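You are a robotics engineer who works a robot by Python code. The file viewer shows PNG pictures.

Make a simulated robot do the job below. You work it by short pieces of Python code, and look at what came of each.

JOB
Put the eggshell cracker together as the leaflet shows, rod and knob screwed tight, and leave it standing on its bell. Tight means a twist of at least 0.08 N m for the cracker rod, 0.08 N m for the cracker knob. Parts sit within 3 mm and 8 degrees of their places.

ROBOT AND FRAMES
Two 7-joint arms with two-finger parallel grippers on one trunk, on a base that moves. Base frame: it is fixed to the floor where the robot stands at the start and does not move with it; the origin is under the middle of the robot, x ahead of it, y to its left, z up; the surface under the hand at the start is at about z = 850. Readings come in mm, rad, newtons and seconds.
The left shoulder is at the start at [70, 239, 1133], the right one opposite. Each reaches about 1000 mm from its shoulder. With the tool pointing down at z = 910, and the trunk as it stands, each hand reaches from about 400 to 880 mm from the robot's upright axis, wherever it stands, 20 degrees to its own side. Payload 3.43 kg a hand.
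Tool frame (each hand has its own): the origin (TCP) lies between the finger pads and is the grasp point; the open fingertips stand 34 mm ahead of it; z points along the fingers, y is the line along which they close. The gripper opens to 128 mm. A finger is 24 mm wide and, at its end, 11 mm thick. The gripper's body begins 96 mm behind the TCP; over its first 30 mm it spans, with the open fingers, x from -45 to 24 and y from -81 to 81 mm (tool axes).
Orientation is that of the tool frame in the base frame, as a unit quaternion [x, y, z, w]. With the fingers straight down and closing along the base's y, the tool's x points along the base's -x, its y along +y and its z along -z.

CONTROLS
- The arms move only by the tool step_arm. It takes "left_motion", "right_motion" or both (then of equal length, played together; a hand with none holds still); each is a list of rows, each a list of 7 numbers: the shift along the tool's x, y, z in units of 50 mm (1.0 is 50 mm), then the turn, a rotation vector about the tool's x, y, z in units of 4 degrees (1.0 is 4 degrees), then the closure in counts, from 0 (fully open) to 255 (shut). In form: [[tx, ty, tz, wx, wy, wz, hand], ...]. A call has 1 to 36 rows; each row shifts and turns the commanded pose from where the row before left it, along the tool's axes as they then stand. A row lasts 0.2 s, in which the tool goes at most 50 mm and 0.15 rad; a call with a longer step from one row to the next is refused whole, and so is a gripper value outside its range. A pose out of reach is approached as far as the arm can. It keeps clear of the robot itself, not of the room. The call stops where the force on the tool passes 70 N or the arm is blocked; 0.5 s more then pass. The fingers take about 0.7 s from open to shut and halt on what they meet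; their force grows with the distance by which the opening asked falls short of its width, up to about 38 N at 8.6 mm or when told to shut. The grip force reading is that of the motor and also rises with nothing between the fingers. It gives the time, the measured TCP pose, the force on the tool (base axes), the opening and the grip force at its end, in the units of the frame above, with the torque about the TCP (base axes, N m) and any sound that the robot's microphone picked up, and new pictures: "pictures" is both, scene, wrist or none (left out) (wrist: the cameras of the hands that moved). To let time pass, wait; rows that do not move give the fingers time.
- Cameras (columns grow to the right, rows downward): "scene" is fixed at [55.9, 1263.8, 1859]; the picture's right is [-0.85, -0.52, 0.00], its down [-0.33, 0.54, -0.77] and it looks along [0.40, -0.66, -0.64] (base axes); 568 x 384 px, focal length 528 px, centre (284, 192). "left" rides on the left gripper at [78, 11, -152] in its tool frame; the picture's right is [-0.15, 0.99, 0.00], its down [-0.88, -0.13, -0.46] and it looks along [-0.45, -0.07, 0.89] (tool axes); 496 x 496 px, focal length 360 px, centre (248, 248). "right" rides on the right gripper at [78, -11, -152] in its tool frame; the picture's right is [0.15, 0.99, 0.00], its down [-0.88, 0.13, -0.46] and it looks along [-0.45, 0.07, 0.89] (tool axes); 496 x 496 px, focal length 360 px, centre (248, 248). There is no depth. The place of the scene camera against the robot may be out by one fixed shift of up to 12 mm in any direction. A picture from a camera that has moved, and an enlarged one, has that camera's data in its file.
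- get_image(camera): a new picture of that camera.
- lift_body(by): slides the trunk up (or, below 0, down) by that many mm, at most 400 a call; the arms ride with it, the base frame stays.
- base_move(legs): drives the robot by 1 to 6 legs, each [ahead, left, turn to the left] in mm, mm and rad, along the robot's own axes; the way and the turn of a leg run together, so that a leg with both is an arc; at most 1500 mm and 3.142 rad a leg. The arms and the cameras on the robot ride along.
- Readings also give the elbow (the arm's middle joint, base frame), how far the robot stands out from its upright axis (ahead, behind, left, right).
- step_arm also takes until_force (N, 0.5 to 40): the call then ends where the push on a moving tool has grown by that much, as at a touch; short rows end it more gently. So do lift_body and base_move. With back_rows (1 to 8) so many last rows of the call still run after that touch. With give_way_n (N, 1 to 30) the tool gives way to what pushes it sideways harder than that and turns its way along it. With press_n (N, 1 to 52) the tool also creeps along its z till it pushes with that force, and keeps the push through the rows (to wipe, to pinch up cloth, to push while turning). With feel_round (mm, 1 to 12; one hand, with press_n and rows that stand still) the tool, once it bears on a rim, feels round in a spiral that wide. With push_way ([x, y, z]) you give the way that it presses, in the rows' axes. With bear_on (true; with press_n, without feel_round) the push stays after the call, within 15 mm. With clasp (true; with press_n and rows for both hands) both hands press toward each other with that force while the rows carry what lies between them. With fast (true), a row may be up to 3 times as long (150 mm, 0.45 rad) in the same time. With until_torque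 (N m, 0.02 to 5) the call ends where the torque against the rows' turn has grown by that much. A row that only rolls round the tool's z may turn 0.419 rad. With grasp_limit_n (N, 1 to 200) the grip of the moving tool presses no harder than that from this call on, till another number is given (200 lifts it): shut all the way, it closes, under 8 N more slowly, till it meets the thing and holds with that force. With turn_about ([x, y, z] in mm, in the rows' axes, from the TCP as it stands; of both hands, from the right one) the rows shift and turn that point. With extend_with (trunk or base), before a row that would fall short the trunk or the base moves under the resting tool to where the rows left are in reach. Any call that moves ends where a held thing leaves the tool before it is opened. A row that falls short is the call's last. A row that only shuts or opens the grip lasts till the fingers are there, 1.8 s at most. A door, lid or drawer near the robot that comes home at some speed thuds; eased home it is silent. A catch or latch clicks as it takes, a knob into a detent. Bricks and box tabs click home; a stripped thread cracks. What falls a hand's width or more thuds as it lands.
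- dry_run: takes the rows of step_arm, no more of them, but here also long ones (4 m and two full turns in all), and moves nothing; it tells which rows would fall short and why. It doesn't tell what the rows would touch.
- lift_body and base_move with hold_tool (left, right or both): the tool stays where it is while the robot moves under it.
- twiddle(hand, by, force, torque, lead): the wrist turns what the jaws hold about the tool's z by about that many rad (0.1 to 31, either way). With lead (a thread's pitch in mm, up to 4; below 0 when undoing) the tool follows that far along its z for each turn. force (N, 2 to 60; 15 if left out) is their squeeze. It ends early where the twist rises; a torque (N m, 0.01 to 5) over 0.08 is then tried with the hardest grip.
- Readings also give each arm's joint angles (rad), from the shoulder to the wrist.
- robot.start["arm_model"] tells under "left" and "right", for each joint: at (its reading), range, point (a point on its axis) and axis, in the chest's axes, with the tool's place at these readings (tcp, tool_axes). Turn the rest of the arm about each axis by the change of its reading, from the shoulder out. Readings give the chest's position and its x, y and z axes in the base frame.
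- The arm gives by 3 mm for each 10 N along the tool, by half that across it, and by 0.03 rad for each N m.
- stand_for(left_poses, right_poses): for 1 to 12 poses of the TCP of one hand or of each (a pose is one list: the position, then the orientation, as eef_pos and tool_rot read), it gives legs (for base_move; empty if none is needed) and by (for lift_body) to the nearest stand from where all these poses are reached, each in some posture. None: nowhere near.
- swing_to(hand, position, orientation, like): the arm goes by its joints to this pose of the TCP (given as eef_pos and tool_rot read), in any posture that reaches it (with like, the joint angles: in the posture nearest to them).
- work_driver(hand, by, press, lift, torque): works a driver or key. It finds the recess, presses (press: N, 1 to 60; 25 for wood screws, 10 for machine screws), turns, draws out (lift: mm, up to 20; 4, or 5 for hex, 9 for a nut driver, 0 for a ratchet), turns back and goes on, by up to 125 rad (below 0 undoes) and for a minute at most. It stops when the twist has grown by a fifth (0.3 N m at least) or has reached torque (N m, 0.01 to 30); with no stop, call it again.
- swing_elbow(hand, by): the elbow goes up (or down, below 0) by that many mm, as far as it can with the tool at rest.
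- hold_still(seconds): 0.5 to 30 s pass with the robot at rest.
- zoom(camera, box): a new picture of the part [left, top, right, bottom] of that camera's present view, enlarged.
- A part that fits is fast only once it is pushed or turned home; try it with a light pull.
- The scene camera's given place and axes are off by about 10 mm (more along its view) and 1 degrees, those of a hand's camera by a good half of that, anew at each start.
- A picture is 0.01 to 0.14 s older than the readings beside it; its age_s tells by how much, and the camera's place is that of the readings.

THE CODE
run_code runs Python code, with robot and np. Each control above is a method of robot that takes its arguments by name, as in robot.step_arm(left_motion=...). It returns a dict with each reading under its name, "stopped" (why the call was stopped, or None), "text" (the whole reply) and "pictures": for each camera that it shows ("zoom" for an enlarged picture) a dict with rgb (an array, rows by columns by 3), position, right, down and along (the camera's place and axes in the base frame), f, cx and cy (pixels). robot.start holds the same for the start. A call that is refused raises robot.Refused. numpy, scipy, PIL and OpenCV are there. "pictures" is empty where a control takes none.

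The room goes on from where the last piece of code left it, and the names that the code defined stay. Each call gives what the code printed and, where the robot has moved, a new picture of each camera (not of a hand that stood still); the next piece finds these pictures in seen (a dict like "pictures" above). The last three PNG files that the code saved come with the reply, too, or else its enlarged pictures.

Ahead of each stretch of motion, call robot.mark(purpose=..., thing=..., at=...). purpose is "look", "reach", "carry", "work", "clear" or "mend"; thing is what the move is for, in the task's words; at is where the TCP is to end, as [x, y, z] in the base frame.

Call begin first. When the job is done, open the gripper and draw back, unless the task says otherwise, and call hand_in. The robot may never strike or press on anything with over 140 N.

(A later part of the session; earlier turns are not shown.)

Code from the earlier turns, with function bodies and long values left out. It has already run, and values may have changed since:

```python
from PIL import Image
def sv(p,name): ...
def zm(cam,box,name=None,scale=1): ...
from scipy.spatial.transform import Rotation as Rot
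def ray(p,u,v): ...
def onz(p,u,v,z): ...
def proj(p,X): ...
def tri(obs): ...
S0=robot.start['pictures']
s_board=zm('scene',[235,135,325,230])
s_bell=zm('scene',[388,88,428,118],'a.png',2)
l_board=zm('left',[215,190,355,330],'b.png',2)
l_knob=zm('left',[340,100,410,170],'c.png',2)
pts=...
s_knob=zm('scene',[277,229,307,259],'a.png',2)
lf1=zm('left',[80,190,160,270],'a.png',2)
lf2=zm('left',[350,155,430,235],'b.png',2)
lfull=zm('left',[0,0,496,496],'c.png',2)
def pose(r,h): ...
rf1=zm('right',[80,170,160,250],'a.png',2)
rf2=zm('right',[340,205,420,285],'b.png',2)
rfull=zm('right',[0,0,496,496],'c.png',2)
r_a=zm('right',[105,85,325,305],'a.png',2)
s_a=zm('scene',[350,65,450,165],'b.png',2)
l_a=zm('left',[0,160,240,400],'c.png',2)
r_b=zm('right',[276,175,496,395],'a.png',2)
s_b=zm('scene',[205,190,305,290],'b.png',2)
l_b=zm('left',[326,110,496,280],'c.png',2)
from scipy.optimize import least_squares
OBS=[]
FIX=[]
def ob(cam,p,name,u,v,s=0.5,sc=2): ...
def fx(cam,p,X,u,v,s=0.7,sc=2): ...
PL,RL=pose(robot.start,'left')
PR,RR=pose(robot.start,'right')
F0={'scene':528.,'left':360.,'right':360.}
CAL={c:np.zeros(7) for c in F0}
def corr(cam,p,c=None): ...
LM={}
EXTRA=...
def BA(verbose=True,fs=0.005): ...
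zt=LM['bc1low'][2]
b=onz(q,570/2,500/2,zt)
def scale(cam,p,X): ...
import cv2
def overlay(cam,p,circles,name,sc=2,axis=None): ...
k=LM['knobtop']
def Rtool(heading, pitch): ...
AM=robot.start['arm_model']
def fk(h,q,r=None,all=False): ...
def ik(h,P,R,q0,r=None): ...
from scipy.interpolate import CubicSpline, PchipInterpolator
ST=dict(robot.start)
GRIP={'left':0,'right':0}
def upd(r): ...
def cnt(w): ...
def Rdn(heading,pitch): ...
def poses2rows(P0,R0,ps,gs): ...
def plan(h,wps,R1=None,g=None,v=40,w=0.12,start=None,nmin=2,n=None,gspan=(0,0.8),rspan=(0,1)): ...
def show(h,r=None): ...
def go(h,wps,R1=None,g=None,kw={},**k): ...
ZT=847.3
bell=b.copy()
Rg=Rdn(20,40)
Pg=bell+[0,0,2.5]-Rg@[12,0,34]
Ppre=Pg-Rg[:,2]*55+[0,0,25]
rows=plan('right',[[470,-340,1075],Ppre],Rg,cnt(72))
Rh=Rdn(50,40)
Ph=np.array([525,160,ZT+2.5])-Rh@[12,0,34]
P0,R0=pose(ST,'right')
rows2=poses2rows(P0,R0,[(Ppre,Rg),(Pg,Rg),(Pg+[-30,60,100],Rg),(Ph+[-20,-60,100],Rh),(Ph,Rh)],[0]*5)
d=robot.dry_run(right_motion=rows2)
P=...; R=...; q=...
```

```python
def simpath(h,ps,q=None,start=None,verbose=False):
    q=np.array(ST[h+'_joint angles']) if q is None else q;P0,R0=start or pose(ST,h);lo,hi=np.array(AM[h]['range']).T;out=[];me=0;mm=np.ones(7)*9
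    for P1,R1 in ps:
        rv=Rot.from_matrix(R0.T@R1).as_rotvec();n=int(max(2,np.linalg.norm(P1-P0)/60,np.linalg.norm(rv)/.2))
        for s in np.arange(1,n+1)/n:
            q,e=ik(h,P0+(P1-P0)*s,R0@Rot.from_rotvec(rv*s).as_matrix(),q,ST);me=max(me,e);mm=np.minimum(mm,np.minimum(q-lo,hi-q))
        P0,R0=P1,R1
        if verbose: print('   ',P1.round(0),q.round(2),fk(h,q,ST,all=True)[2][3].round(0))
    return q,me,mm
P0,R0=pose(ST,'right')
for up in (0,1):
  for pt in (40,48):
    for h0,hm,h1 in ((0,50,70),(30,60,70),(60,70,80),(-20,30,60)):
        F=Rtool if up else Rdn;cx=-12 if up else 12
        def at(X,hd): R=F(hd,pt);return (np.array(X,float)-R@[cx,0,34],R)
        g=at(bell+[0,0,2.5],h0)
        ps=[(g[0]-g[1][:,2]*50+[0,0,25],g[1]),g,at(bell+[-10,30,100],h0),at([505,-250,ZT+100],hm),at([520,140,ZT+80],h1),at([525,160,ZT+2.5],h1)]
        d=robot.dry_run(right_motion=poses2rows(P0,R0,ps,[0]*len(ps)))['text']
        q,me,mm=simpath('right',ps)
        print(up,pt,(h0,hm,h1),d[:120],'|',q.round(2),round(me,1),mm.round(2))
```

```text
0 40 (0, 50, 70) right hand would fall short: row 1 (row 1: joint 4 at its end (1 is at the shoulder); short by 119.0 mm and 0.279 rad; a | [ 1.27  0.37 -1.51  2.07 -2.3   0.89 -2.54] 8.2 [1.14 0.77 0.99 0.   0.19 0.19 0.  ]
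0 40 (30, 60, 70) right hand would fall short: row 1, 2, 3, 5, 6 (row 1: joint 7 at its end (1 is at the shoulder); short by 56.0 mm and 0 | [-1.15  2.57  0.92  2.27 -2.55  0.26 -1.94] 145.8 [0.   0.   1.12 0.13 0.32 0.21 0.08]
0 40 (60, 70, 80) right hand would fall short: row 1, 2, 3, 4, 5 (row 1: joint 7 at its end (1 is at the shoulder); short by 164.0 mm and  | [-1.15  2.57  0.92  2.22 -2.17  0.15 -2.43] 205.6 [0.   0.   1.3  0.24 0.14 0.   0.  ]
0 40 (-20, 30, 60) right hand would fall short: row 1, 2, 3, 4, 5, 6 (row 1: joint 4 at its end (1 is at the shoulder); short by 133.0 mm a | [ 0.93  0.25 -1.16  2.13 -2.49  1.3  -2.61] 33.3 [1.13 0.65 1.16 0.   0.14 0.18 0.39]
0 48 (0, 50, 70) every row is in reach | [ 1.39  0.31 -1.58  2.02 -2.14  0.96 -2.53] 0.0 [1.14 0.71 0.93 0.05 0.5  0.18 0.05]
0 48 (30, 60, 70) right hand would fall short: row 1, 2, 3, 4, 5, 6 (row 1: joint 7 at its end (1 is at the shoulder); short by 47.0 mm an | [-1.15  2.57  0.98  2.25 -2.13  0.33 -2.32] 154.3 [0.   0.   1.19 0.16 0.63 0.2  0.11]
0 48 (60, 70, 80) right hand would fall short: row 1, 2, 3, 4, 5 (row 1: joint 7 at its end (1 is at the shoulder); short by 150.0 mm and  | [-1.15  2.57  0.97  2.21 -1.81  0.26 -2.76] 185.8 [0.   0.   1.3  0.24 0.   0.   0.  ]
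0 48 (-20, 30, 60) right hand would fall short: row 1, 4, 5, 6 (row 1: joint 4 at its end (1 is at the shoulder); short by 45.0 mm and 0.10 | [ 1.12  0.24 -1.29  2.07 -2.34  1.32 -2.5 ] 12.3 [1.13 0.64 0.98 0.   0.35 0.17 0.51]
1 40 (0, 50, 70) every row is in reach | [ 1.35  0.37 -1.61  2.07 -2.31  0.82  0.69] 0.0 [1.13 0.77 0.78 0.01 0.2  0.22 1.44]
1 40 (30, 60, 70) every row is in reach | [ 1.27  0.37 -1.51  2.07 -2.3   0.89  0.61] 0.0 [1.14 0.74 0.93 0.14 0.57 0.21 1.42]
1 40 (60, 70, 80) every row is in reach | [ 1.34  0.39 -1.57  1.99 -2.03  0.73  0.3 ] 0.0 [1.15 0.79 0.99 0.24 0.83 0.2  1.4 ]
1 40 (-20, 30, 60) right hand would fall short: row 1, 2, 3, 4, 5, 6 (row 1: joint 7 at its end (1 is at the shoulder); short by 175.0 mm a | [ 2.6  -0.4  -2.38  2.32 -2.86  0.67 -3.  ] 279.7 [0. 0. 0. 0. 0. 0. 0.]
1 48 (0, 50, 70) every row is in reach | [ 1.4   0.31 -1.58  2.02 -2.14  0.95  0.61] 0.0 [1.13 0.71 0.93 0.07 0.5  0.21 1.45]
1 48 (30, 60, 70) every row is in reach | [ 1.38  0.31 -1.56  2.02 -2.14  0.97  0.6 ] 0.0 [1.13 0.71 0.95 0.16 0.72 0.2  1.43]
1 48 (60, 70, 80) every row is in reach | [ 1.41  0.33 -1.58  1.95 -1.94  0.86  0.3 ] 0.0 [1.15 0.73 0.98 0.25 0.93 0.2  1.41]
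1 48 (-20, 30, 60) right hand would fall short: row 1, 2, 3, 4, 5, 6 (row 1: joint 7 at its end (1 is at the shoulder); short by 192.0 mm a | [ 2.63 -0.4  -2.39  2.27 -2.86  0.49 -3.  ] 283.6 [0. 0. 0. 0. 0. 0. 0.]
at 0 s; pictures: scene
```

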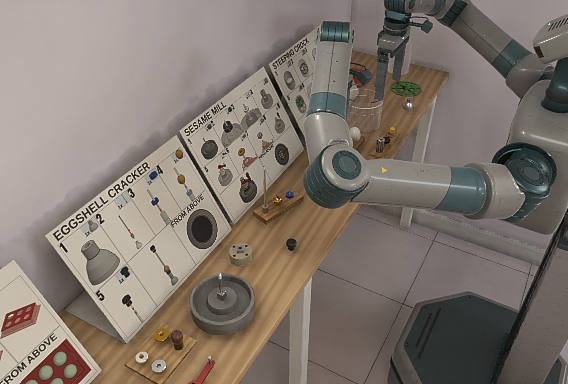

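```python
qs=corr('scene',S0['scene'])
print('wall',onz(qs,420,226,0),onz(qs,500,262,0))
qr=corr('right',rfull)
for z in (960,980,1000,1020):
    a=[onz(qr,u/2,v/2,z) for u,v in ((305,560),(25,495),(190,650),(135,413))];print(z,np.round(a,0).tolist())
PT=28
def at(X,hd): R=Rtool(hd,PT);return (np.array(X,float)-R@[-12,0,34],R)
Pg,Rg=at(bell+[0,0,2.5],50);Ppre=Pg-Rg[:,2]*45+[0,0,25]
rows=plan('right',[[470,-380,1080],Ppre],Rg,cnt(70));print(len(rows),Pg,Ppre)
print(robot.dry_run(right_motion=rows)['text'])
ps=[(Ppre,Rg),(Pg,Rg),at(bell+[-15,30,90],52),at([495,-250,ZT+95],65),at([520,130,ZT+70],70),at([530,165,ZT+2.5],70)]
print(robot.dry_run(right_motion=poses2rows(P0,R0,ps,[0]*len(ps)))['text'])
print(simpath('right',ps,verbose=True))
q=np.array(ST['right_joint angles']);P,R=P0,R0
for row in rows:
    P=P+R@np.array(row[:3])*50;R=R@Rot.from_rotvec(np.radians(np.array(row[3:6])*4)).as_matrix()
    q,e=ik('right',P,R,q);print(P.round(0),q.round(2),round(e,1),fk('right',q,all=True)[2][3].round(0),'cam',(P+R@[78,-11,-152]).round(0))
```

```text
wall [ 449.754 -806.822    0.   ] [  36.277 -758.106    0.   ]
960 [[639.0, -207.0, 960.0], [622.0, -344.0, 960.0], [707.0, -268.0, 960.0], [570.0, -288.0, 960.0]]
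980 [[625.0, -203.0, 980.0], [609.0, -331.0, 980.0], [689.0, -260.0, 980.0], [561.0, -278.0, 980.0]]
1000 [[612.0, -199.0, 1000.0], [597.0, -318.0, 1000.0], [671.0, -252.0, 1000.0], [552.0, -269.0, 1000.0]]
1020 [[598.0, -195.0, 1020.0], [585.0, -305.0, 1020.0], [654.0, -244.0, 1020.0], [543.0, -260.0, 1020.0]]
26 [ 510.023 -484.779  876.317] [ 484.483 -515.216  922.444]
every row is in reach
every row is in reach
    [ 484. -515.  922.] [ 1.31  1.74 -1.63  1.82 -0.41  0.74 -1.52] [  30. -668. 1141.]
    [ 510. -485.  876.] [ 1.28  1.64 -1.71  1.81 -0.35  0.61 -1.62] [  69. -670. 1128.]
    [ 496. -455.  964.] [ 1.31  1.72 -1.51  1.96 -0.58  0.68 -1.27] [  40. -669. 1142.]
    [ 485. -272.  969.] [ 1.32  1.5  -1.48  2.25 -0.96  0.52 -0.84] [ 130. -665. 1120.]
    [512. 107. 944.] [ 1.18  0.51 -1.35  2.22 -2.35  0.82  0.58] [ 433. -421.  990.]
    [522. 142. 876.] [ 1.07  0.43 -1.41  2.09 -2.48  0.75  0.54] [ 426. -388.  943.]
(array([ 1.068,  0.426, -1.405,  2.088, -2.477,  0.749,  0.541]), np.float64(0.0032067245951701165), array([1.158, 0.824, 0.854, 0.137, 0.386, 0.217, 1.38 ]))
[ 505. -129. 1124.] [ 1.86  0.56 -1.31  1.9  -1.18  1.87 -1.7 ] 0.0 [ 431. -441. 1249.] cam [ 428. -140. 1276.]
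[ 504. -135. 1124.] [ 1.86  0.58 -1.31  1.9  -1.18  1.86 -1.69] 0.0 [ 428. -448. 1247.] cam [ 427. -146. 1276.]
[ 502. -144. 1124.] [ 1.85  0.61 -1.3   1.91 -1.16  1.85 -1.66] 0.0 [ 421. -461. 1243.] cam [ 427. -156. 1277.]
[ 499. -158. 1123.] [ 1.84  0.66 -1.29  1.93 -1.14  1.83 -1.63] 0.0 [ 411. -478. 1237.] cam [ 426. -171. 1277.]
[ 496. -175. 1122.] [ 1.83  0.72 -1.28  1.94 -1.12  1.8  -1.59] 0.0 [ 398. -500. 1230.] cam [ 424. -190. 1277.]
[ 491. -197. 1121.] [ 1.82  0.8  -1.27  1.96 -1.09  1.77 -1.55] 0.0 [ 378. -526. 1220.] cam [ 423. -213. 1276.]
[ 487. -220. 1118.] [ 1.8   0.88 -1.25  1.97 -1.07  1.74 -1.52] 0.0 [ 355. -552. 1209.] cam [ 421. -239. 1275.]
[ 483. -243. 1115.] [ 1.78  0.97 -1.24  1.98 -1.04  1.71 -1.49] 0.0 [ 330. -576. 1198.] cam [ 419. -265. 1272.]
[ 480. -266. 1111.] [ 1.76  1.05 -1.24  1.98 -1.02  1.67 -1.46] 0.0 [ 303. -597. 1187.] cam [ 418. -291. 1269.]
[ 477. -289. 1106.] [ 1.73  1.13 -1.23  1.98 -1.    1.63 -1.44] 0.0 [ 274. -615. 1176.] cam [ 416. -318. 1264.]
[ 474. -312. 1101.] [ 1.71  1.21 -1.23  1.98 -0.98  1.59 -1.42] 0.0 [ 245. -631. 1167.] cam [ 415. -344. 1258.]
[ 472. -335. 1095.] [ 1.68  1.29 -1.24  1.97 -0.95  1.55 -1.41] 0.0 [ 216. -643. 1159.] cam [ 414. -370. 1252.]
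[ 470. -357. 1088.] [ 1.65  1.36 -1.25  1.95 -0.93  1.5  -1.41] 0.0 [ 187. -653. 1152.] cam [ 413. -397. 1244.]
[ 470. -380. 1080.] [ 1.62  1.43 -1.26  1.93 -0.9   1.45 -1.4 ] 0.0 [ 160. -660. 1147.] cam [ 413. -423. 1236.]
[ 470. -401. 1070.] [ 1.59  1.49 -1.28  1.91 -0.87  1.4  -1.4 ] 0.0 [ 134. -665. 1143.] cam [ 413. -448. 1224.]
[ 471. -420. 1056.] [ 1.56  1.55 -1.31  1.9  -0.84  1.33 -1.41] 0.0 [ 111. -668. 1140.] cam [ 413. -470. 1209.]
[ 472. -437. 1040.] [ 1.53  1.6  -1.35  1.88 -0.81  1.26 -1.41] 0.0 [  90. -669. 1138.] cam [ 413. -491. 1192.]
[ 473. -453. 1022.] [ 1.49  1.64 -1.39  1.87 -0.77  1.18 -1.41] 0.0 [  72. -670. 1138.] cam [ 413. -510. 1172.]
[ 474. -467. 1004.] [ 1.46  1.68 -1.44  1.86 -0.72  1.09 -1.42] 0.0 [  57. -670. 1138.] cam [ 413. -527. 1152.]
[ 476. -481.  984.] [ 1.43  1.7  -1.5   1.85 -0.67  1.01 -1.43] 0.0 [  46. -669. 1138.] cam [ 413. -543. 1130.]
[ 478. -492.  966.] [ 1.41  1.72 -1.55  1.84 -0.61  0.93 -1.45] 0.0 [  38. -669. 1138.] cam [ 413. -556. 1110.]
[ 480. -501.  950.] [ 1.4   1.73 -1.6   1.83 -0.55  0.86 -1.46] 0.0 [  33. -668. 1138.] cam [ 413. -566. 1093.]
[ 482. -507.  938.] [ 1.39  1.74 -1.64  1.83 -0.51  0.81 -1.48] 0.0 [  30. -668. 1137.] cam [ 413. -574. 1080.]
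[ 483. -512.  929.] [ 1.38  1.74 -1.67  1.82 -0.47  0.78 -1.49] 0.0 [  29. -668. 1137.] cam [ 413. -579. 1070.]
[ 484. -514.  924.] [ 1.38  1.74 -1.69  1.82 -0.45  0.76 -1.5 ] 0.0 [  29. -668. 1136.] cam [ 413. -582. 1065.]
[ 484. -515.  922.] [ 1.38  1.74 -1.69  1.82 -0.44  0.75 -1.5 ] 0.0 [  28. -668. 1136.] cam [ 413. -583. 1063.]
at 0 s; pictures: scene
```

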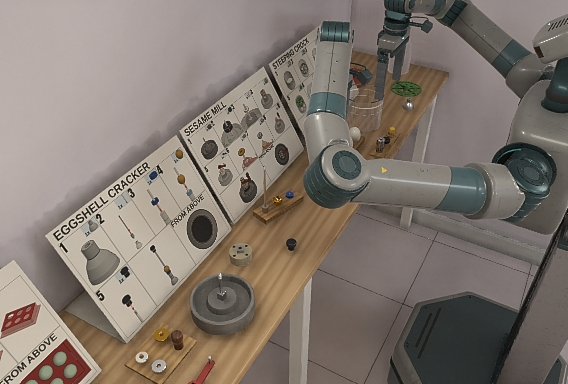

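```python
s_w=zm('scene',[380,180,560,300],'a.png',2)
q=corr('scene',s_w)
for y in (-800,-850,-900,-950): print(y,[proj(q,[x,y,0]).round(0)*2 for x in (500,250,0)])
s_full=zm('scene',[250,0,568,215],'b.png',2)
```

```text
-800 [array([190., 280.]), array([494., 388.]), array([818., 506.])]
-850 [array([212., 244.]), array([510., 350.]), array([832., 464.])]
-900 [array([232., 210.]), array([528., 314.]), array([846., 424.])]
-950 [array([252., 176.]), array([544., 276.]), array([860., 386.])]
at 0 s; pictures: a.png, b.png
```

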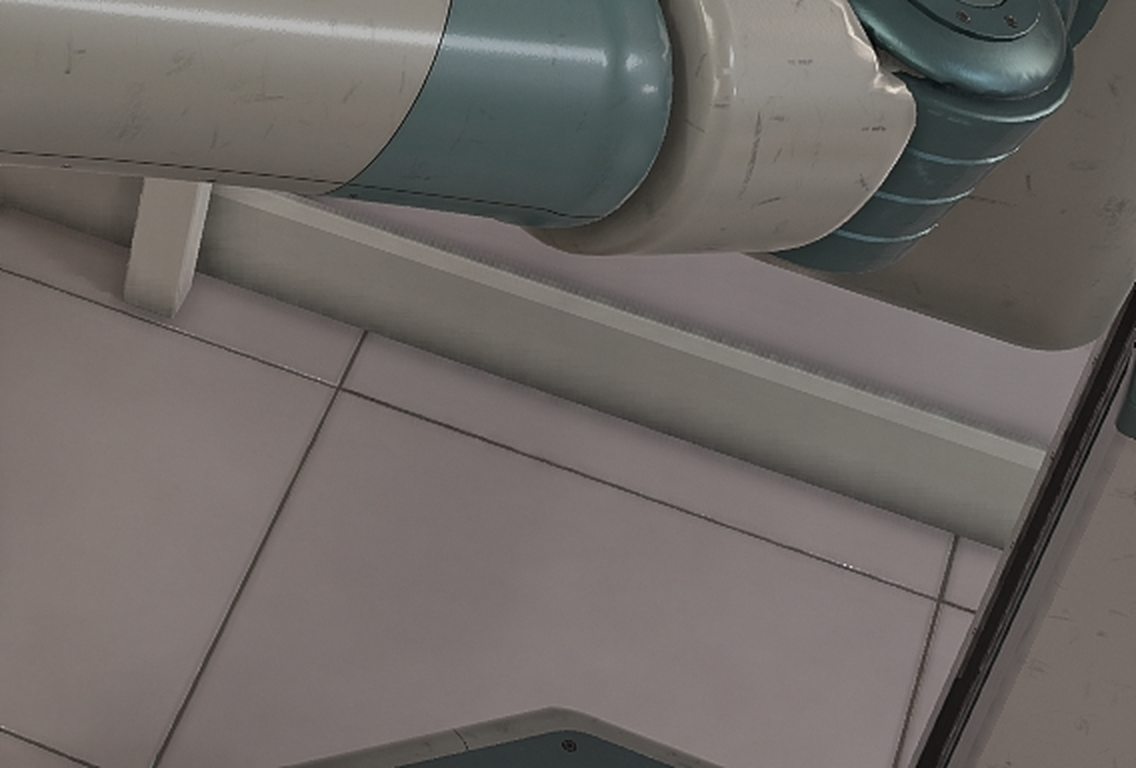

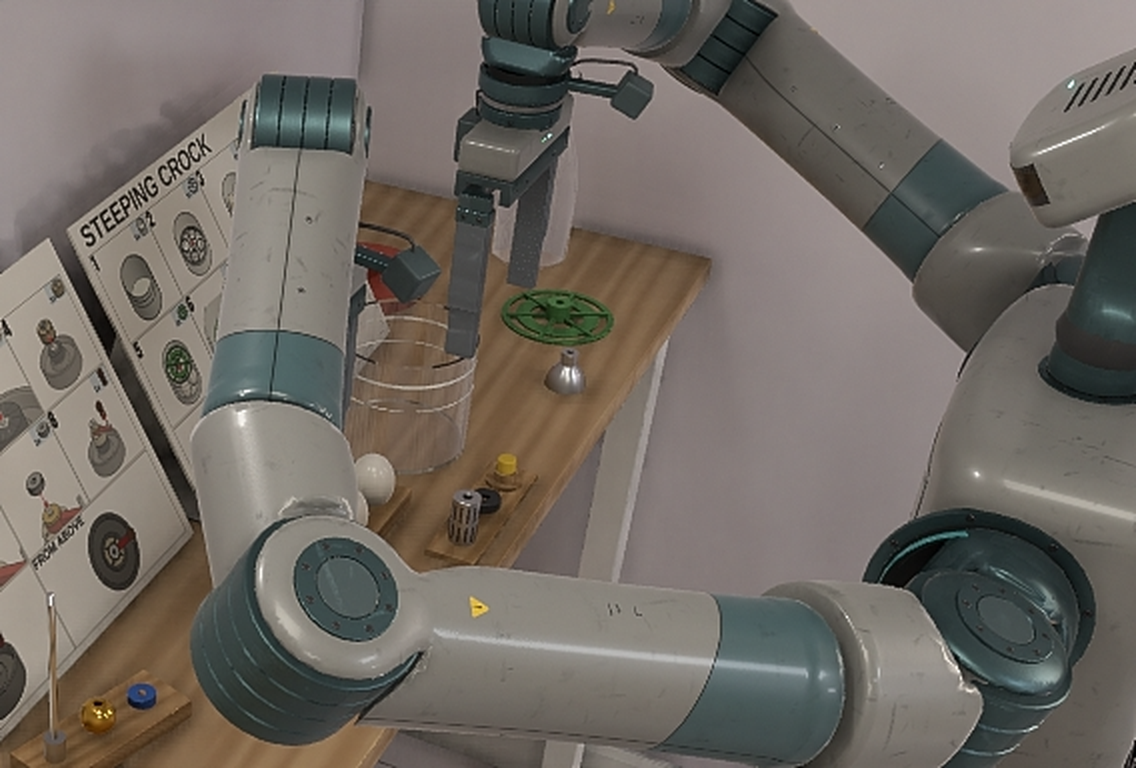

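```python
Pg,Rg=at(bell+[0,0,2.5],42);Ppre=Pg-Rg[:,2]*40+[0,0,20]
robot.mark(purpose='reach',thing='cracker bell',at=Pg.tolist())
r=go('right',[[470,-380,1080],Ppre],Rg,cnt(70),w=0.14)
print(r['text'])
r1=zm('right',[0,0,496,496],'a.png',2)
P,R=pose(ST,'right');print(R.T@(r1['position']-P), R.T@r1['right'],R.T@r1['down'],R.T@r1['along'],Ppre)
print(proj(corr('right',r1),bell+[0,0,38]),proj(corr('right',r1),bell))
```

```text
right P [ 482.  -508.4  914.8] z [ 0.655  0.59  -0.472] x [0.35  0.317 0.882] F [-0.3, -0.5, -0.1] T [0.02, -0.01, 0.04] w 71.0 gf 0.1 
  q [1.487, 1.801, -1.803, 1.946, -0.552, 0.562, -1.351] elb [1.1, -661.9, 1130.9] stop None
clock: 6.0
left_eef_pos: [515.9, 251.4, 1149.8]
left_tool_rot: [-0.001, 1.0, 0.0, -0.001]
left_wrist_force: [0.5, -0.4, -0.1]
left_ft_torque: [-0.04, -0.01, -0.01]
left_gripper_width: 127.6
left_grasp_force: 0.1
left_joint angles: [1.916, 0.801, -1.318, 1.871, 1.976, -1.958, 1.183]
left_elbow: [368.7, 525.1, 1247.1]
right_eef_pos: [482.0, -508.4, 914.8]
right_tool_rot: [0.801, 0.308, 0.48, -0.184]
right_wrist_force: [-0.3, -0.5, -0.1]
right_ft_torque: [0.02, -0.01, 0.04]
right_gripper_width: 71.0
right_grasp_force: 0.1
right_joint angles: [1.487, 1.801, -1.803, 1.946, -0.552, 0.562, -1.351]
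right_elbow: [1.1, -661.9, 1130.9]
right joints allow a turn about the tool's z of: [5.934, -2.094]
trunk travel left (down, up): [-613.0, 327.0]
robot x, y, heading: [0.0, 2.2, -0.0]
stands out: [569.0, 299.0, 602.0, 739.0]
chest position: [2.2, -2.2, 1130.4]
chest axes: [[1.0, 0.0, -0.0026], [0.0, 1.0, 0.001], [0.0026, -0.001, 1.0]]
[  77.69   -11.718 -149.648] [0.145 0.989 0.001] [-0.881  0.13  -0.455] [-0.451  0.066  0.89 ] [ 481.329 -506.047  915.096]
[250.903 202.531] [243.435 237.493]
at 6 s; pictures: scene, right, a.png
```

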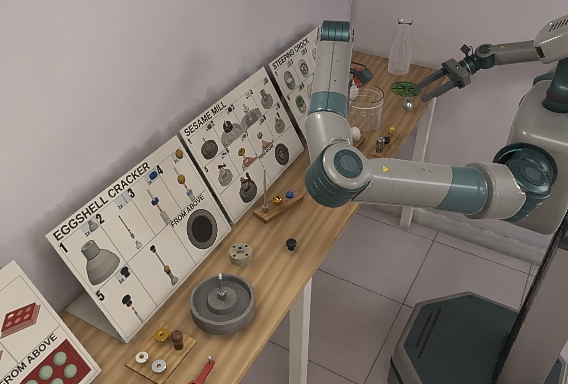

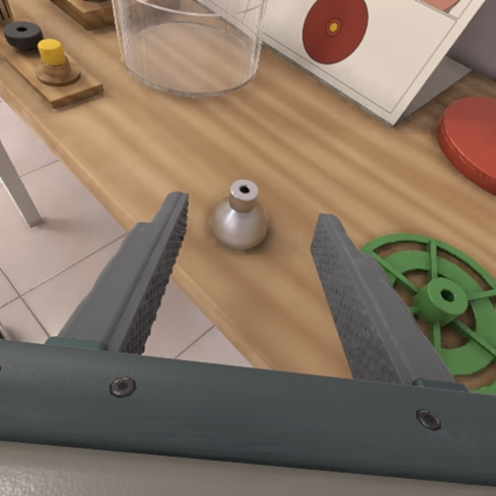

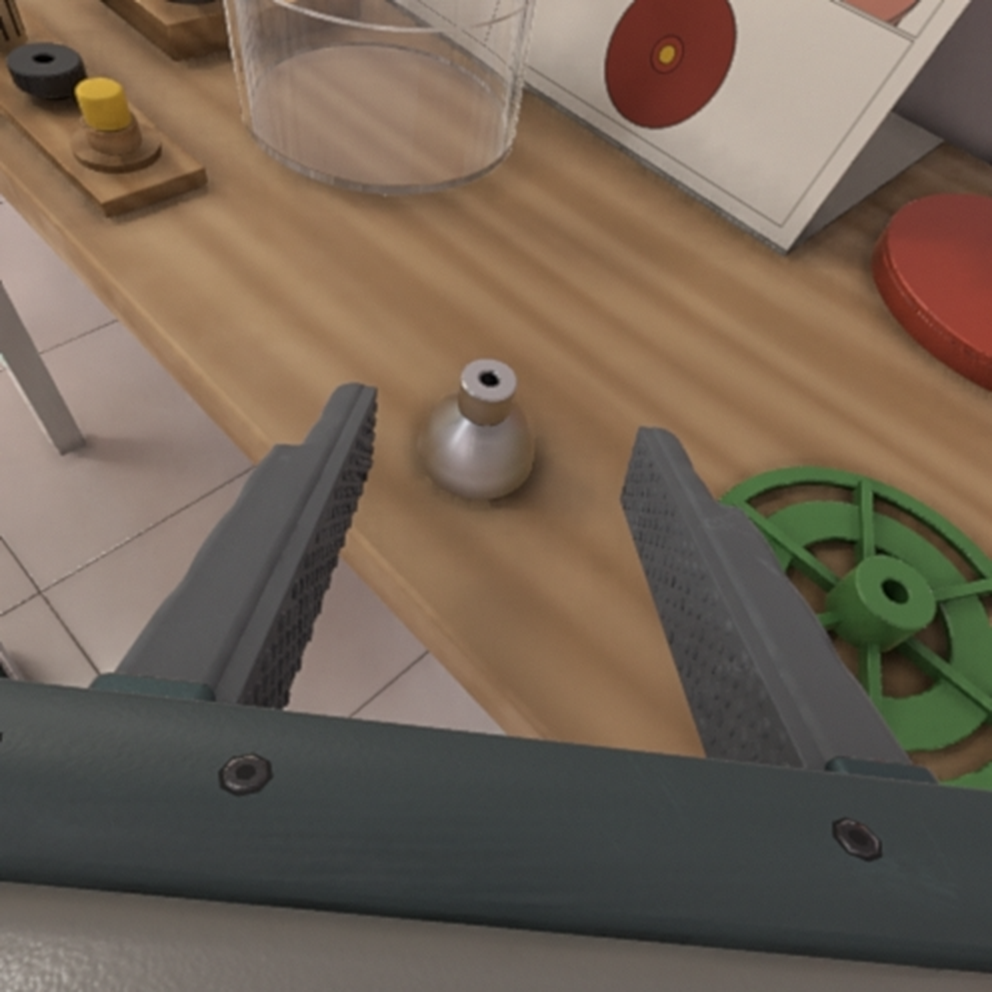

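```python
for i in range(3):
    g=robot.get_image(camera='left');p=g['pictures']['left'];print(p['position'],p['along'],p['right'],g.get('left_eef_pos'),list(g.keys()))
print(lfull['position'],lfull['along'].tolist(),p['along'].tolist())
print(seen['right']['position'],r1['position'])
r1b=zm('right',[170,135,335,300],'a.png',2)
s1=zm('scene',[385,68,445,118],'b.png',2)
r1c=zm('right',[0,0,130,130],'c.png',2)
```

```text
[ 440.3  262.2 1302.2] [ 0.45  -0.066 -0.891] [0.145 0.989 0.   ] None ['stopped', 'text', 'taken', 'pictures']
[ 440.3  262.2 1302.2] [ 0.45  -0.066 -0.891] [0.145 0.989 0.   ] None ['stopped', 'text', 'taken', 'pictures']
[ 440.3  262.2 1302.2] [ 0.45  -0.066 -0.891] [0.145 0.989 0.   ] None ['stopped', 'text', 'taken', 'pictures']
[ 438.4  263.5 1302. ] [0.4496, -0.0675, -0.8907] [0.4495, -0.0657, -0.8908]
[ 403.3 -563.4 1053.9] [ 403.3 -563.4 1053.9]
at 6 s; pictures: a.png, b.png, c.png
```

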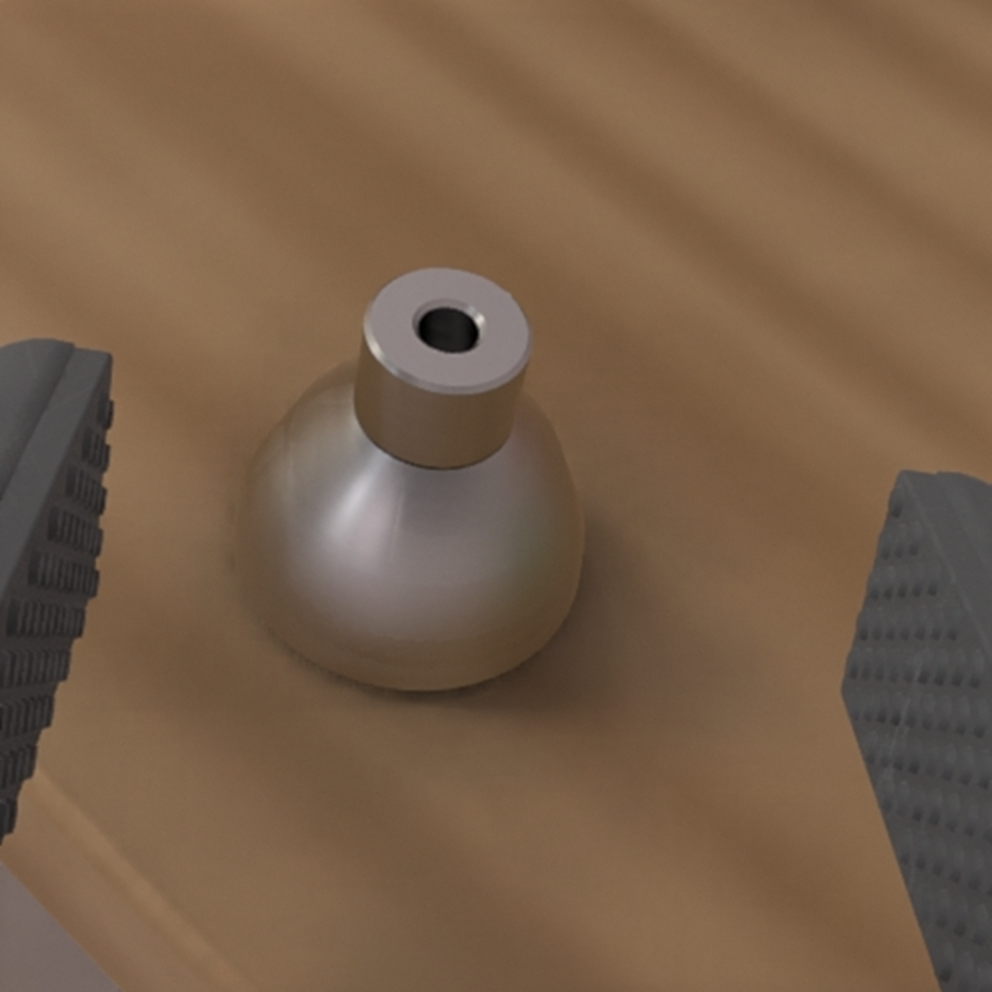

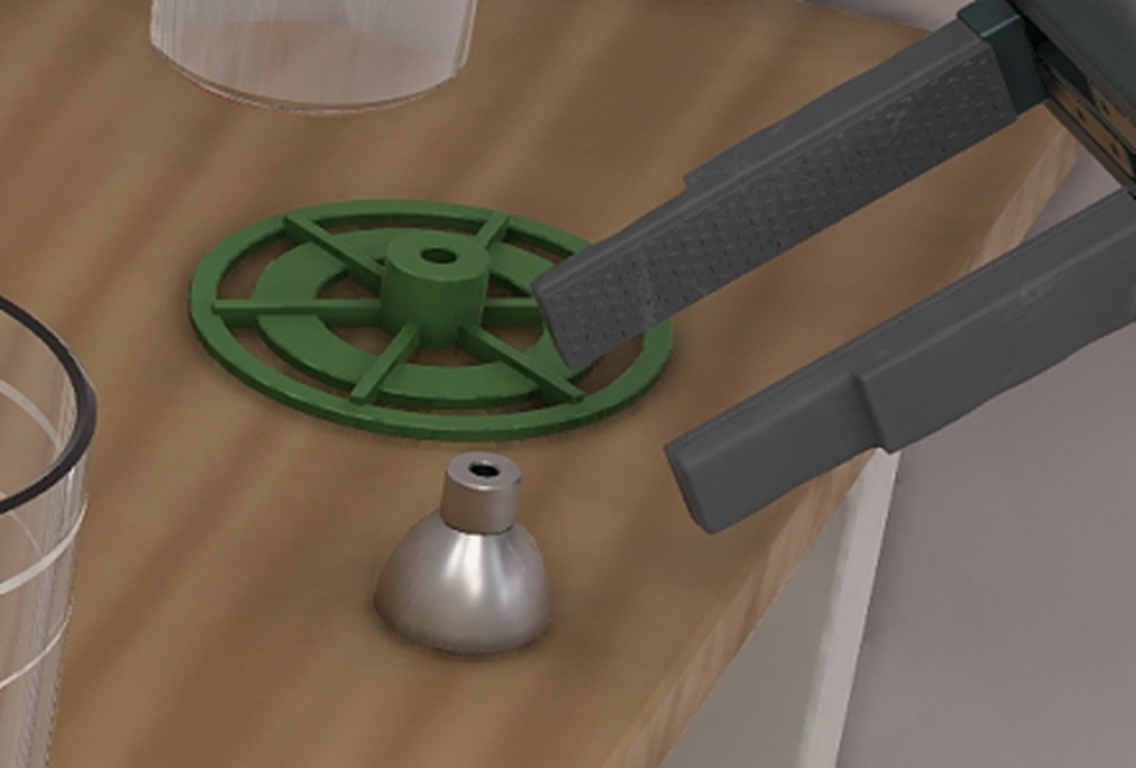

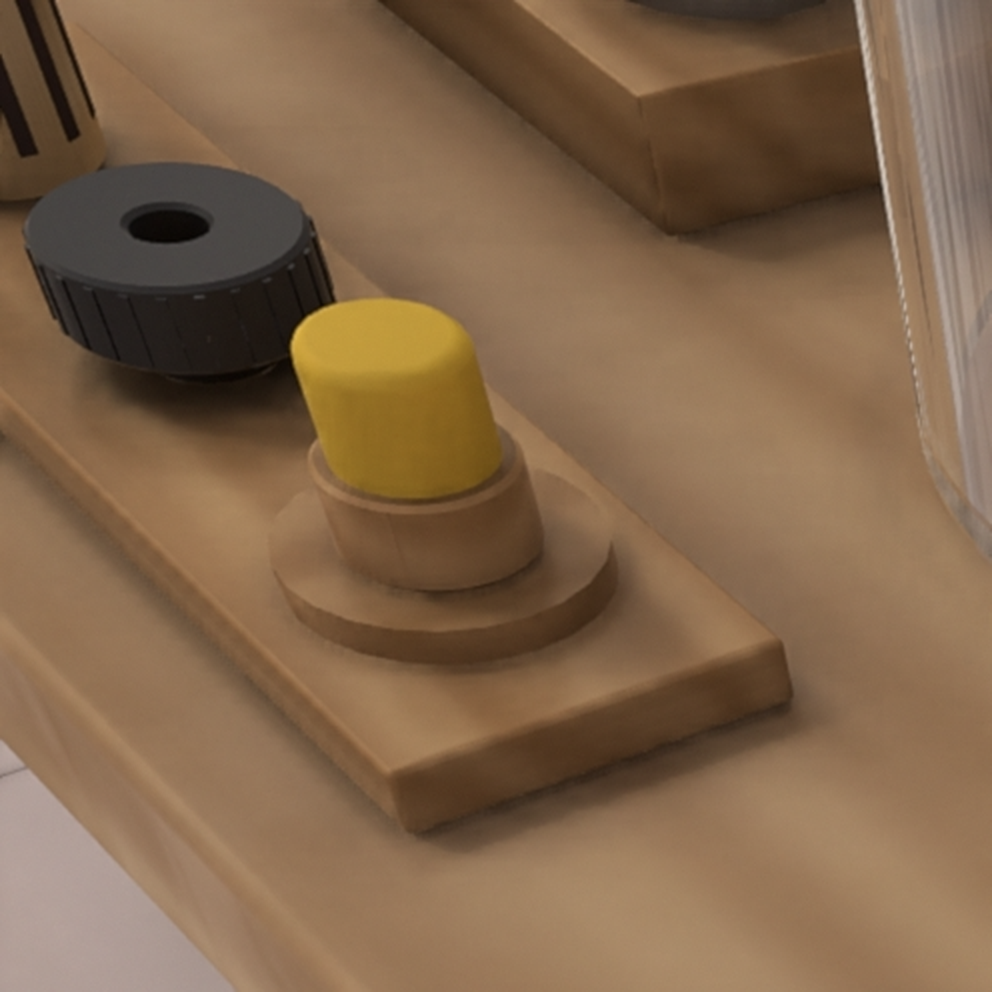

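```python
def orth(M):
    U,_,Vt=np.linalg.svd(M);return U@Vt
NOM={'left':(np.array([78,11,-152.]),orth(np.array([[-0.147,0.989,0],[-0.88,-0.131,-0.456],[-0.451,-0.067,0.89]]).T)),
     'right':(np.array([78,-11,-152.]),orth(np.array([[0.147,0.989,0],[-0.88,0.131,-0.456],[-0.451,0.067,0.89]]).T)),
     'scene':(np.array(S0['scene']['position']),orth(np.stack([S0['scene'][k] for k in('right','down','along')],1)))}
STOP={};DS={};CUR={}
def newstop(h,name,r,p):
    P,R=pose(r,h);Rc=orth(np.stack([p['right'],p['down'],p['along']],1))@NOM[h][1].T
    Rm=orth(R+2*Rc);Pc=p['position']-Rm@NOM[h][0]
    STOP[name]=(h,(P+Pc)/2,Rm);DS[name]=np.zeros(6);CUR[h]=name
    return STOP[name][1:]
def spose(name,d=None):
    d=DS[name] if d is None else d;h,P,R=STOP[name];return P+d[:3],Rot.from_rotvec(d[3:]).as_matrix()@R
CAL={c:CAL[c][:6].copy() for c in CAL}
def campose(view,C=None,D=None):
    C=C or CAL;D=D or DS
    cam=view if view in NOM else STOP[view][0]
    p,M=NOM[cam];c=C[cam];p=p+M@c[:3];M=M@Rot.from_rotvec(c[3:]).as_matrix()
    if view in NOM: return p,M      # scene: base frame; left/right: tool frame
    P,R=spose(view,D[view]);return P+R@p,R@M
def corr(view,p,c=None):
    o,M=campose(view);q=dict(p);q.update(position=o,right=M[:,0],down=M[:,1],along=M[:,2]);return q
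O2=[]
def ob(view,p,name,u,v,s=0.3,sc=2):
    # name: landmark, or (stop, point in that tool frame)
    O2.append((view,name,((u/sc)-p['cx'])/p['f'],((v/sc)-p['cy'])/p['f'],s/(528. if view=='scene' else 360.)))
newstop('left','L0',robot.start,lfull);newstop('right','R0',robot.start,rfull);newstop('right','R1',ST,r1)
for cam,p,n,u,v,s in OBS: ob({'left':'L0','right':'R0','scene':'scene'}[cam],p,n,u,v,s*0.6,1)
for p,X,uv in ((lf1,[12,-64,34],(633,193)),(lf1,[-12,-64,34],(781,662)),(lf2,[12,64,34],(233,206)),(lf2,[-12,64,34],(230,718))): ob('L0',p,('L0',np.array(X,float)),*uv,s=.5)
for p,X,uv in ((rf1,[12,-64,34],(684,194)),(rf1,[-12,-64,34],(680,700)),(rf2,[12,64,34],(363,191)),(rf2,[-12,64,34],(212,646))): ob('R0',p,('R0',np.array(X,float)),*uv,s=.5)
ob('scene',s_a,('R0',np.array([12,-64,34.])),563,123,.4);ob('scene',s_a,('R0',np.array([-12,-64,34.])),505,109,.4)
ob('scene',s1,('R1',np.array([12,35.5,34.])),537,296,.3);ob('scene',s1,('R1',np.array([-12,35.5,34.])),574,372,.3)
ob('R1',r1b,('R1',np.array([12,35.5,34.])),900,470,.7);ob('R1',r1b,('R1',np.array([12,-35.5,34.])),112,352,.7);ob('R1',r1b,('R1',np.array([-12,35.5,34.])),841,690,.7)
ob('R1',r1b,'belltop',449,325);ob('scene',s_bell,'belltop',609,270)
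ob('R1',r1,'green',895,590,.5);ob('scene',s1,'green',438,255)
ob('R1',r1c,'yel',381,332);ob('R1',r1c,'sb1',390,774);ob('R1',r1c,'eb2',640,96);ob('R1',r1c,'eb2low',668,236);ob('R0',r_a,'eb2low',436,484,.5)
LM['belltop']=bell+[0,0,38];LM['green']=np.array([583,-601,870.]);LM['eb2low']=LM['eb2']-[0,0,16]
EXTRA+=[lambda L:(L['eb2low'][2]-L['bc2low'][2])/.4,lambda L:(L['belltop'][2]-38-L['bc2low'][2])/.5]
def BA(show_=None):
    cams=list(NOM);stops=list(STOP);names=sorted({o[1] for o in O2 if isinstance(o[1],str)})
    for n in names:
        if n not in LM:
            A=np.zeros((3,3));bb=np.zeros(3)
            for o in O2:
                if isinstance(o[1],str) and o[1]==n:
                    c,M=campose(o[0]);d=M@[o[2],o[3],1];d/=np.linalg.norm(d);Q=np.eye(3)-np.outer(d,d);A+=Q;bb+=Q@c
            LM[n]=np.linalg.solve(A,bb)
    ns=18+6*len(stops)
    x0=np.concatenate([CAL[c] for c in cams]+[DS[s] for s in stops]+[LM[n] for n in names])
    def un(x): return {c:x[6*i:6*i+6] for i,c in enumerate(cams)},{s:x[18+6*i:24+6*i] for i,s in enumerate(stops)},{n:x[ns+3*i:ns+3+3*i] for i,n in enumerate(names)}
    def f(x):
        C,D,L=un(x);V={v:campose(v,C,D) for v in stops+['scene']};T={s:spose(s,D[s]) for s in stops};r=[]
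        for v,n,a,b_,s in O2:
            X=L[n] if isinstance(n,str) else T[n[0]][0]+T[n[0]][1]@n[1]
            d=(X-V[v][0])@V[v][1];r+=[(d[0]/d[2]-a)/s,(d[1]/d[2]-b_)/s]
        for c in cams: r+=list(C[c][:3]/(12 if c=='scene' else 5))+list(C[c][3:]/(0.017 if c=='scene' else 0.01))
        for s in stops: r+=list(D[s][:3]/0.8)+list(D[s][3:]/0.0015)
        L['T']=T
        return np.array(r+[e(L) for e in EXTRA])
    s=least_squares(f,x0,x_scale=np.concatenate([[1,1,1,.002,.002,.002]*(3+len(stops)),np.ones(3*len(names))]),loss='soft_l1',f_scale=2,max_nfev=20)
    C,D,L=un(s.x);CAL.update(C);DS.update(D);LM.update(L);r=f(s.x)
    for c in cams: print(c,CAL[c][:3].round(1),np.degrees(CAL[c][3:6]).round(2))
    for s_ in stops[-4:]: print(s_,DS[s_][:3].round(1),DS[s_][3:].round(4),spose(s_)[0].round(1))
    for n in (show_ or names): print(n,LM[n].round(1))
    print('rms',np.sqrt(np.mean(r**2)).round(2))
    for i,o in enumerate(O2):
        if np.abs(r[2*i:2*i+2]).max()>2: print('  res',o[0],o[1],r[2*i:2*i+2].round(1))
BA()
bell=LM['belltop']-[0,0,38]
overlay('R1',r1b,[(bell,20.5),(bell+[0,0,26],9),(bell+[0,0,38],9)],'a.png')
```

```text
left [-0.1  4.4  4.2] [-0.59 -0.16  0.01]
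right [-3.9 -1.5  2. ] [-0.16  0.38 -0.38]
scene [-3.1 -4.  10.3] [0.03 1.07 0.74]
L0 [ 0.1 -0.2  0.2] [-0. -0. -0.] [ 516.4  252.1 1149.4]
R0 [ 0.4 -0.   0.1] [ 0. -0.  0.] [ 507.4 -126.6 1123.3]
R1 [-0.5  0.3 -0.2] [-0.    -0.     0.001] [ 482.  -507.2  913.9]
ballc [656.2 273.4 878.5]
balltop [655.8 273.4 892.7]
bc1 [647.4 347.8 865.3]
bc1low [646.9 347.8 849. ]
bc2 [608.1 203.7 865.2]
bc2low [607.9 203.7 849.1]
bc3 [662.  189.4 865.3]
bc4 [700.9 334.  865.3]
belltop [ 526.7 -459.6  887.3]
collar_top [668.2 318.8 885.1]
cyl [ 508.8 -134.1  903. ]
eb1 [575.1 -52.6 865.5]
eb1low [575.3 -52.1 849.2]
eb2 [ 576.6 -173.8  866.3]
eb2low [ 576.4 -174.1  849.1]
fa [749.1  87.7 892.6]
green [ 582.8 -591.1  869. ]
h1 [615.9 493.1 875.3]
h2 [642.  511.9 875.1]
knobtop [542.2 392.9 873.8]
lf1 [726.9 387.9 859.1]
lf2 [721.  424.2 858.6]
ring1 [559.1  65.9 862.3]
ringtop [642.8 225.  874.6]
rodtip [ 668.1  318.7 1024.1]
sb1 [ 487.7 -273.7  856. ]
sb2 [ 532.4 -103.9  854.7]
yel [ 510.5 -243.1  883. ]
rms 0.53
  res R0 yel [-0.9  2.9]
at 6 s; pictures: a.png
```

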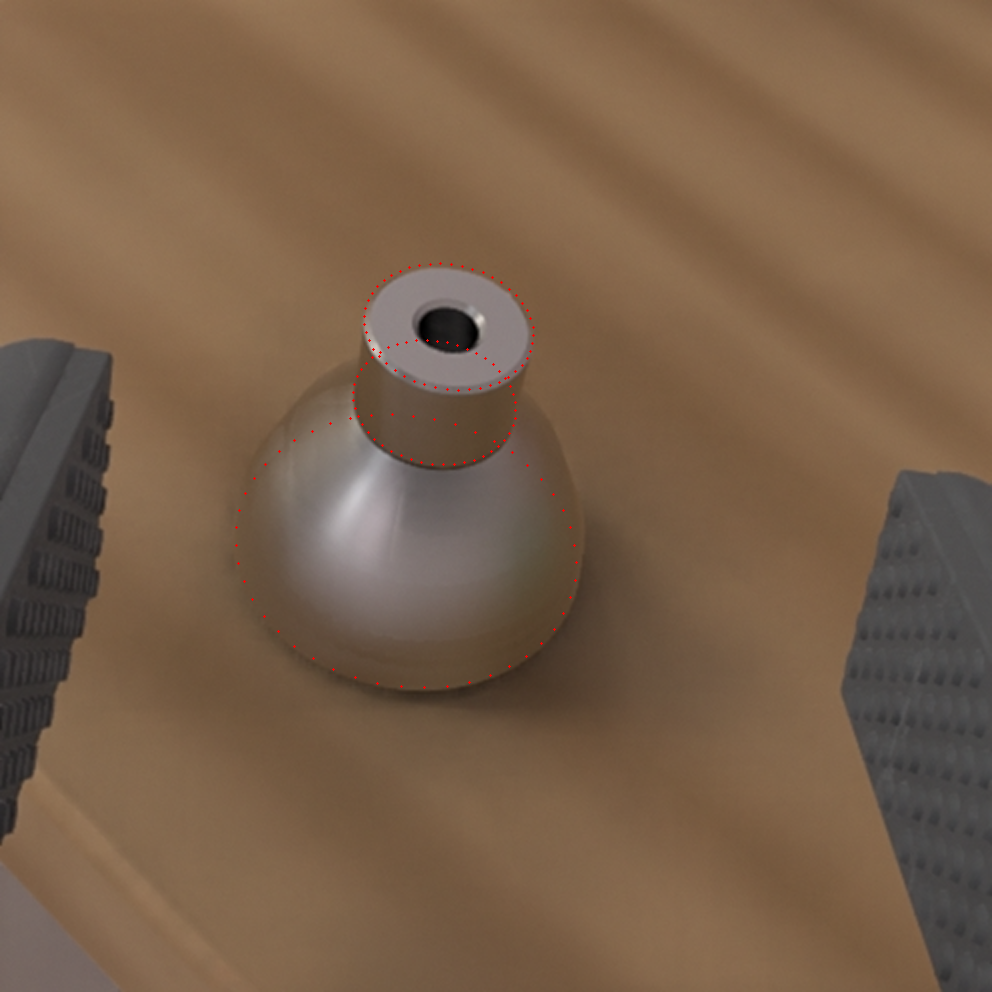

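```python
ZT=849.5
hd=42;hv=np.array([np.cos(np.radians(hd)),np.sin(np.radians(hd)),0])
Pg,Rg=at(np.array([bell[0],bell[1],ZT+2.0])+4*hv,hd)
st=spose('R1')
r=go('right',[Pg-Rg[:,2]*15+[0,0,5],Pg],Rg,cnt(58),start=st,v=22,nmin=4)
r2=zm('right',[170,150,335,315],'a.png',2);print(newstop('right','R2',ST,r2),Pg)
s2=zm('scene',[388,83,433,120],'b.png',2)
overlay('R2',r2,[(bell,20.5),(bell+[0,0,26],9),(bell+[0,0,38],9)],'a.png')
```

```text
right P [ 509.2 -473.6  878.7] z [ 0.656  0.594 -0.466] x [0.346 0.313 0.885] F [0.8, 0.4, 0.6] T [-0.02, -0.01, -0.01] w 58.7 gf 0.1 
  q [1.484, 1.696, -1.895, 1.953, -0.482, 0.421, -1.435] elb [44.2, -666.8, 1120.3] stop None
(array([ 509.35 , -473.001,  879.043]), array([[ 0.346,  0.671,  0.656],
       [ 0.312, -0.742,  0.593],
       [ 0.885, -0.   , -0.466]])) [ 511.594 -473.225  878.057]
at 7 s; pictures: scene, right, b.png, a.png
```

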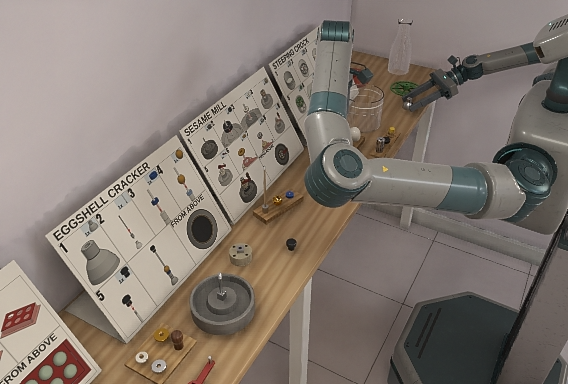

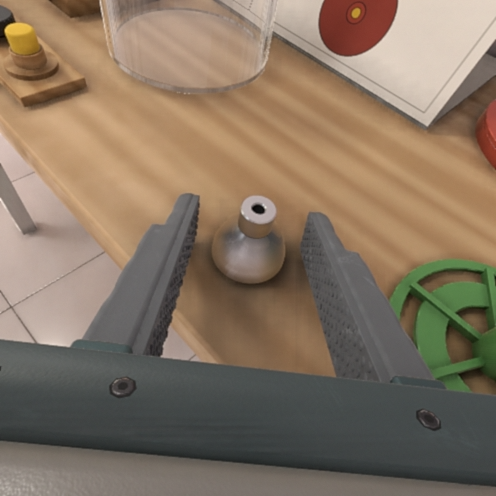

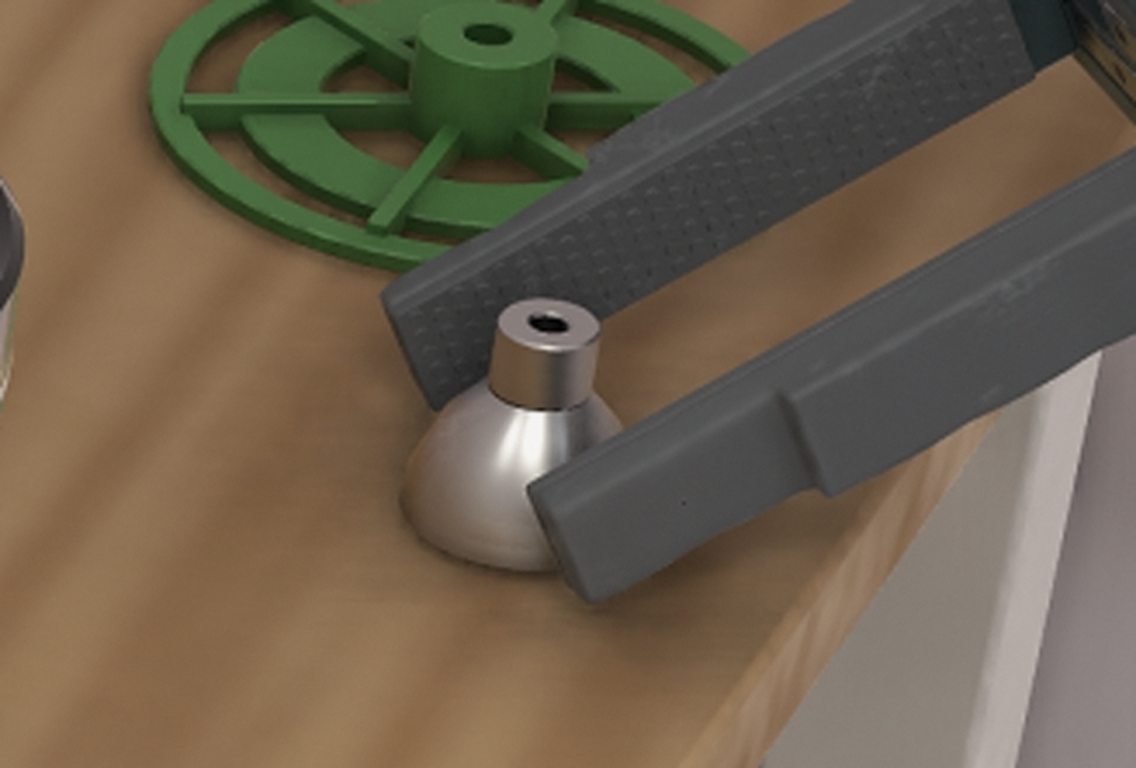

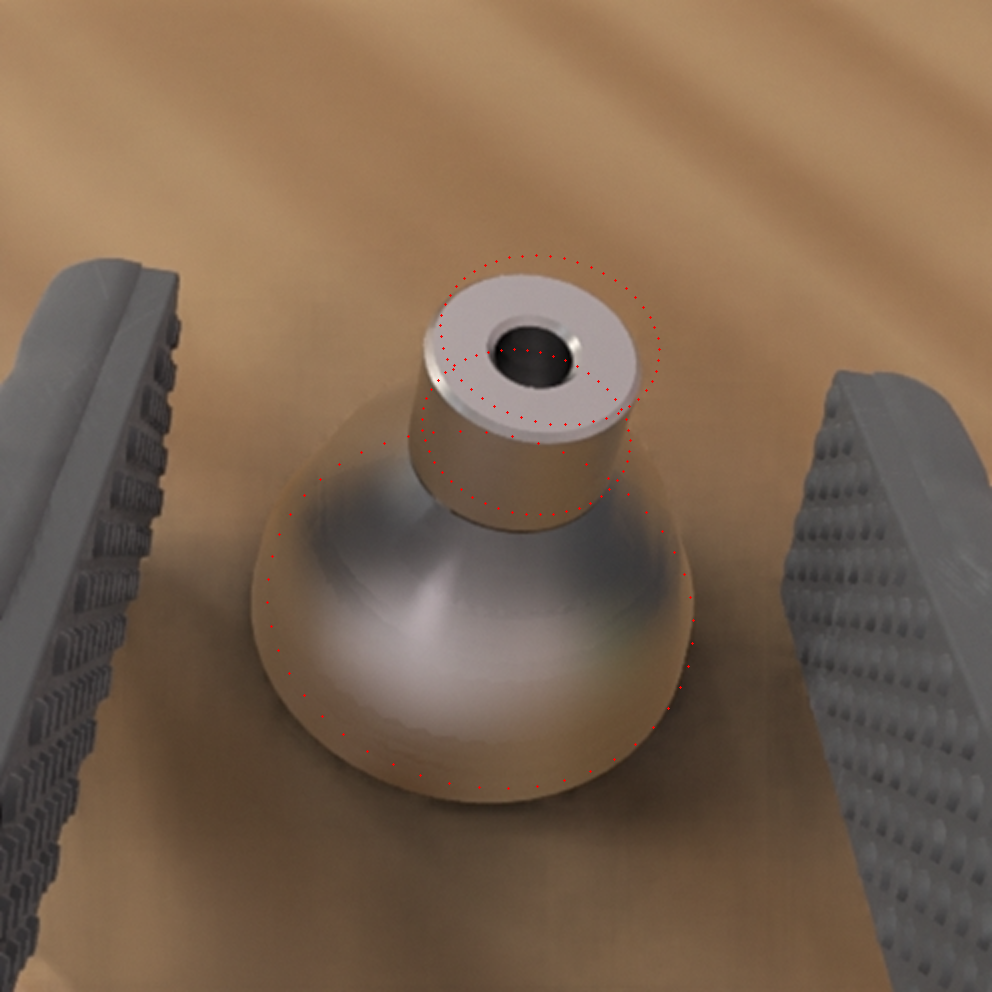

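```python
r2f=zm('right',[0,0,130,130],'c.png',2)
ob('R2',r2,'belltop',535,352)
ob('scene',s2,('R2',np.array([12,29.4,34.])),381,308,.3)
def grip(h,c,limit=None,n=1):
    kw={} if limit is None else {'grasp_limit_n':limit}
    r=upd(robot.step_arm(**{h+'_motion':[[0,0,0,0,0,0,c]]*n},**kw));GRIP[h]=c;show(h,r);return r
r=grip('right',255,30)
r3=zm('right',[170,150,335,315],'a.png',2);print(newstop('right','R3',ST,r3))
```

```text
right P [ 509.  -473.1  879.2] z [ 0.656  0.594 -0.466] x [0.346 0.313 0.885] F [-1.2, 0.6, 2.4] T [0.02, 0.02, 0.0] w 36.9 gf 28.0 
  q [1.482, 1.698, -1.892, 1.955, -0.483, 0.419, -1.433] elb [44.2, -666.8, 1120.3] stop None
(array([ 509.481, -473.405,  879.952]), array([[ 0.346,  0.671,  0.656],
       [ 0.312, -0.742,  0.593],
       [ 0.885, -0.001, -0.466]]))
at 9 s; pictures: scene, right, c.png, a.png
```

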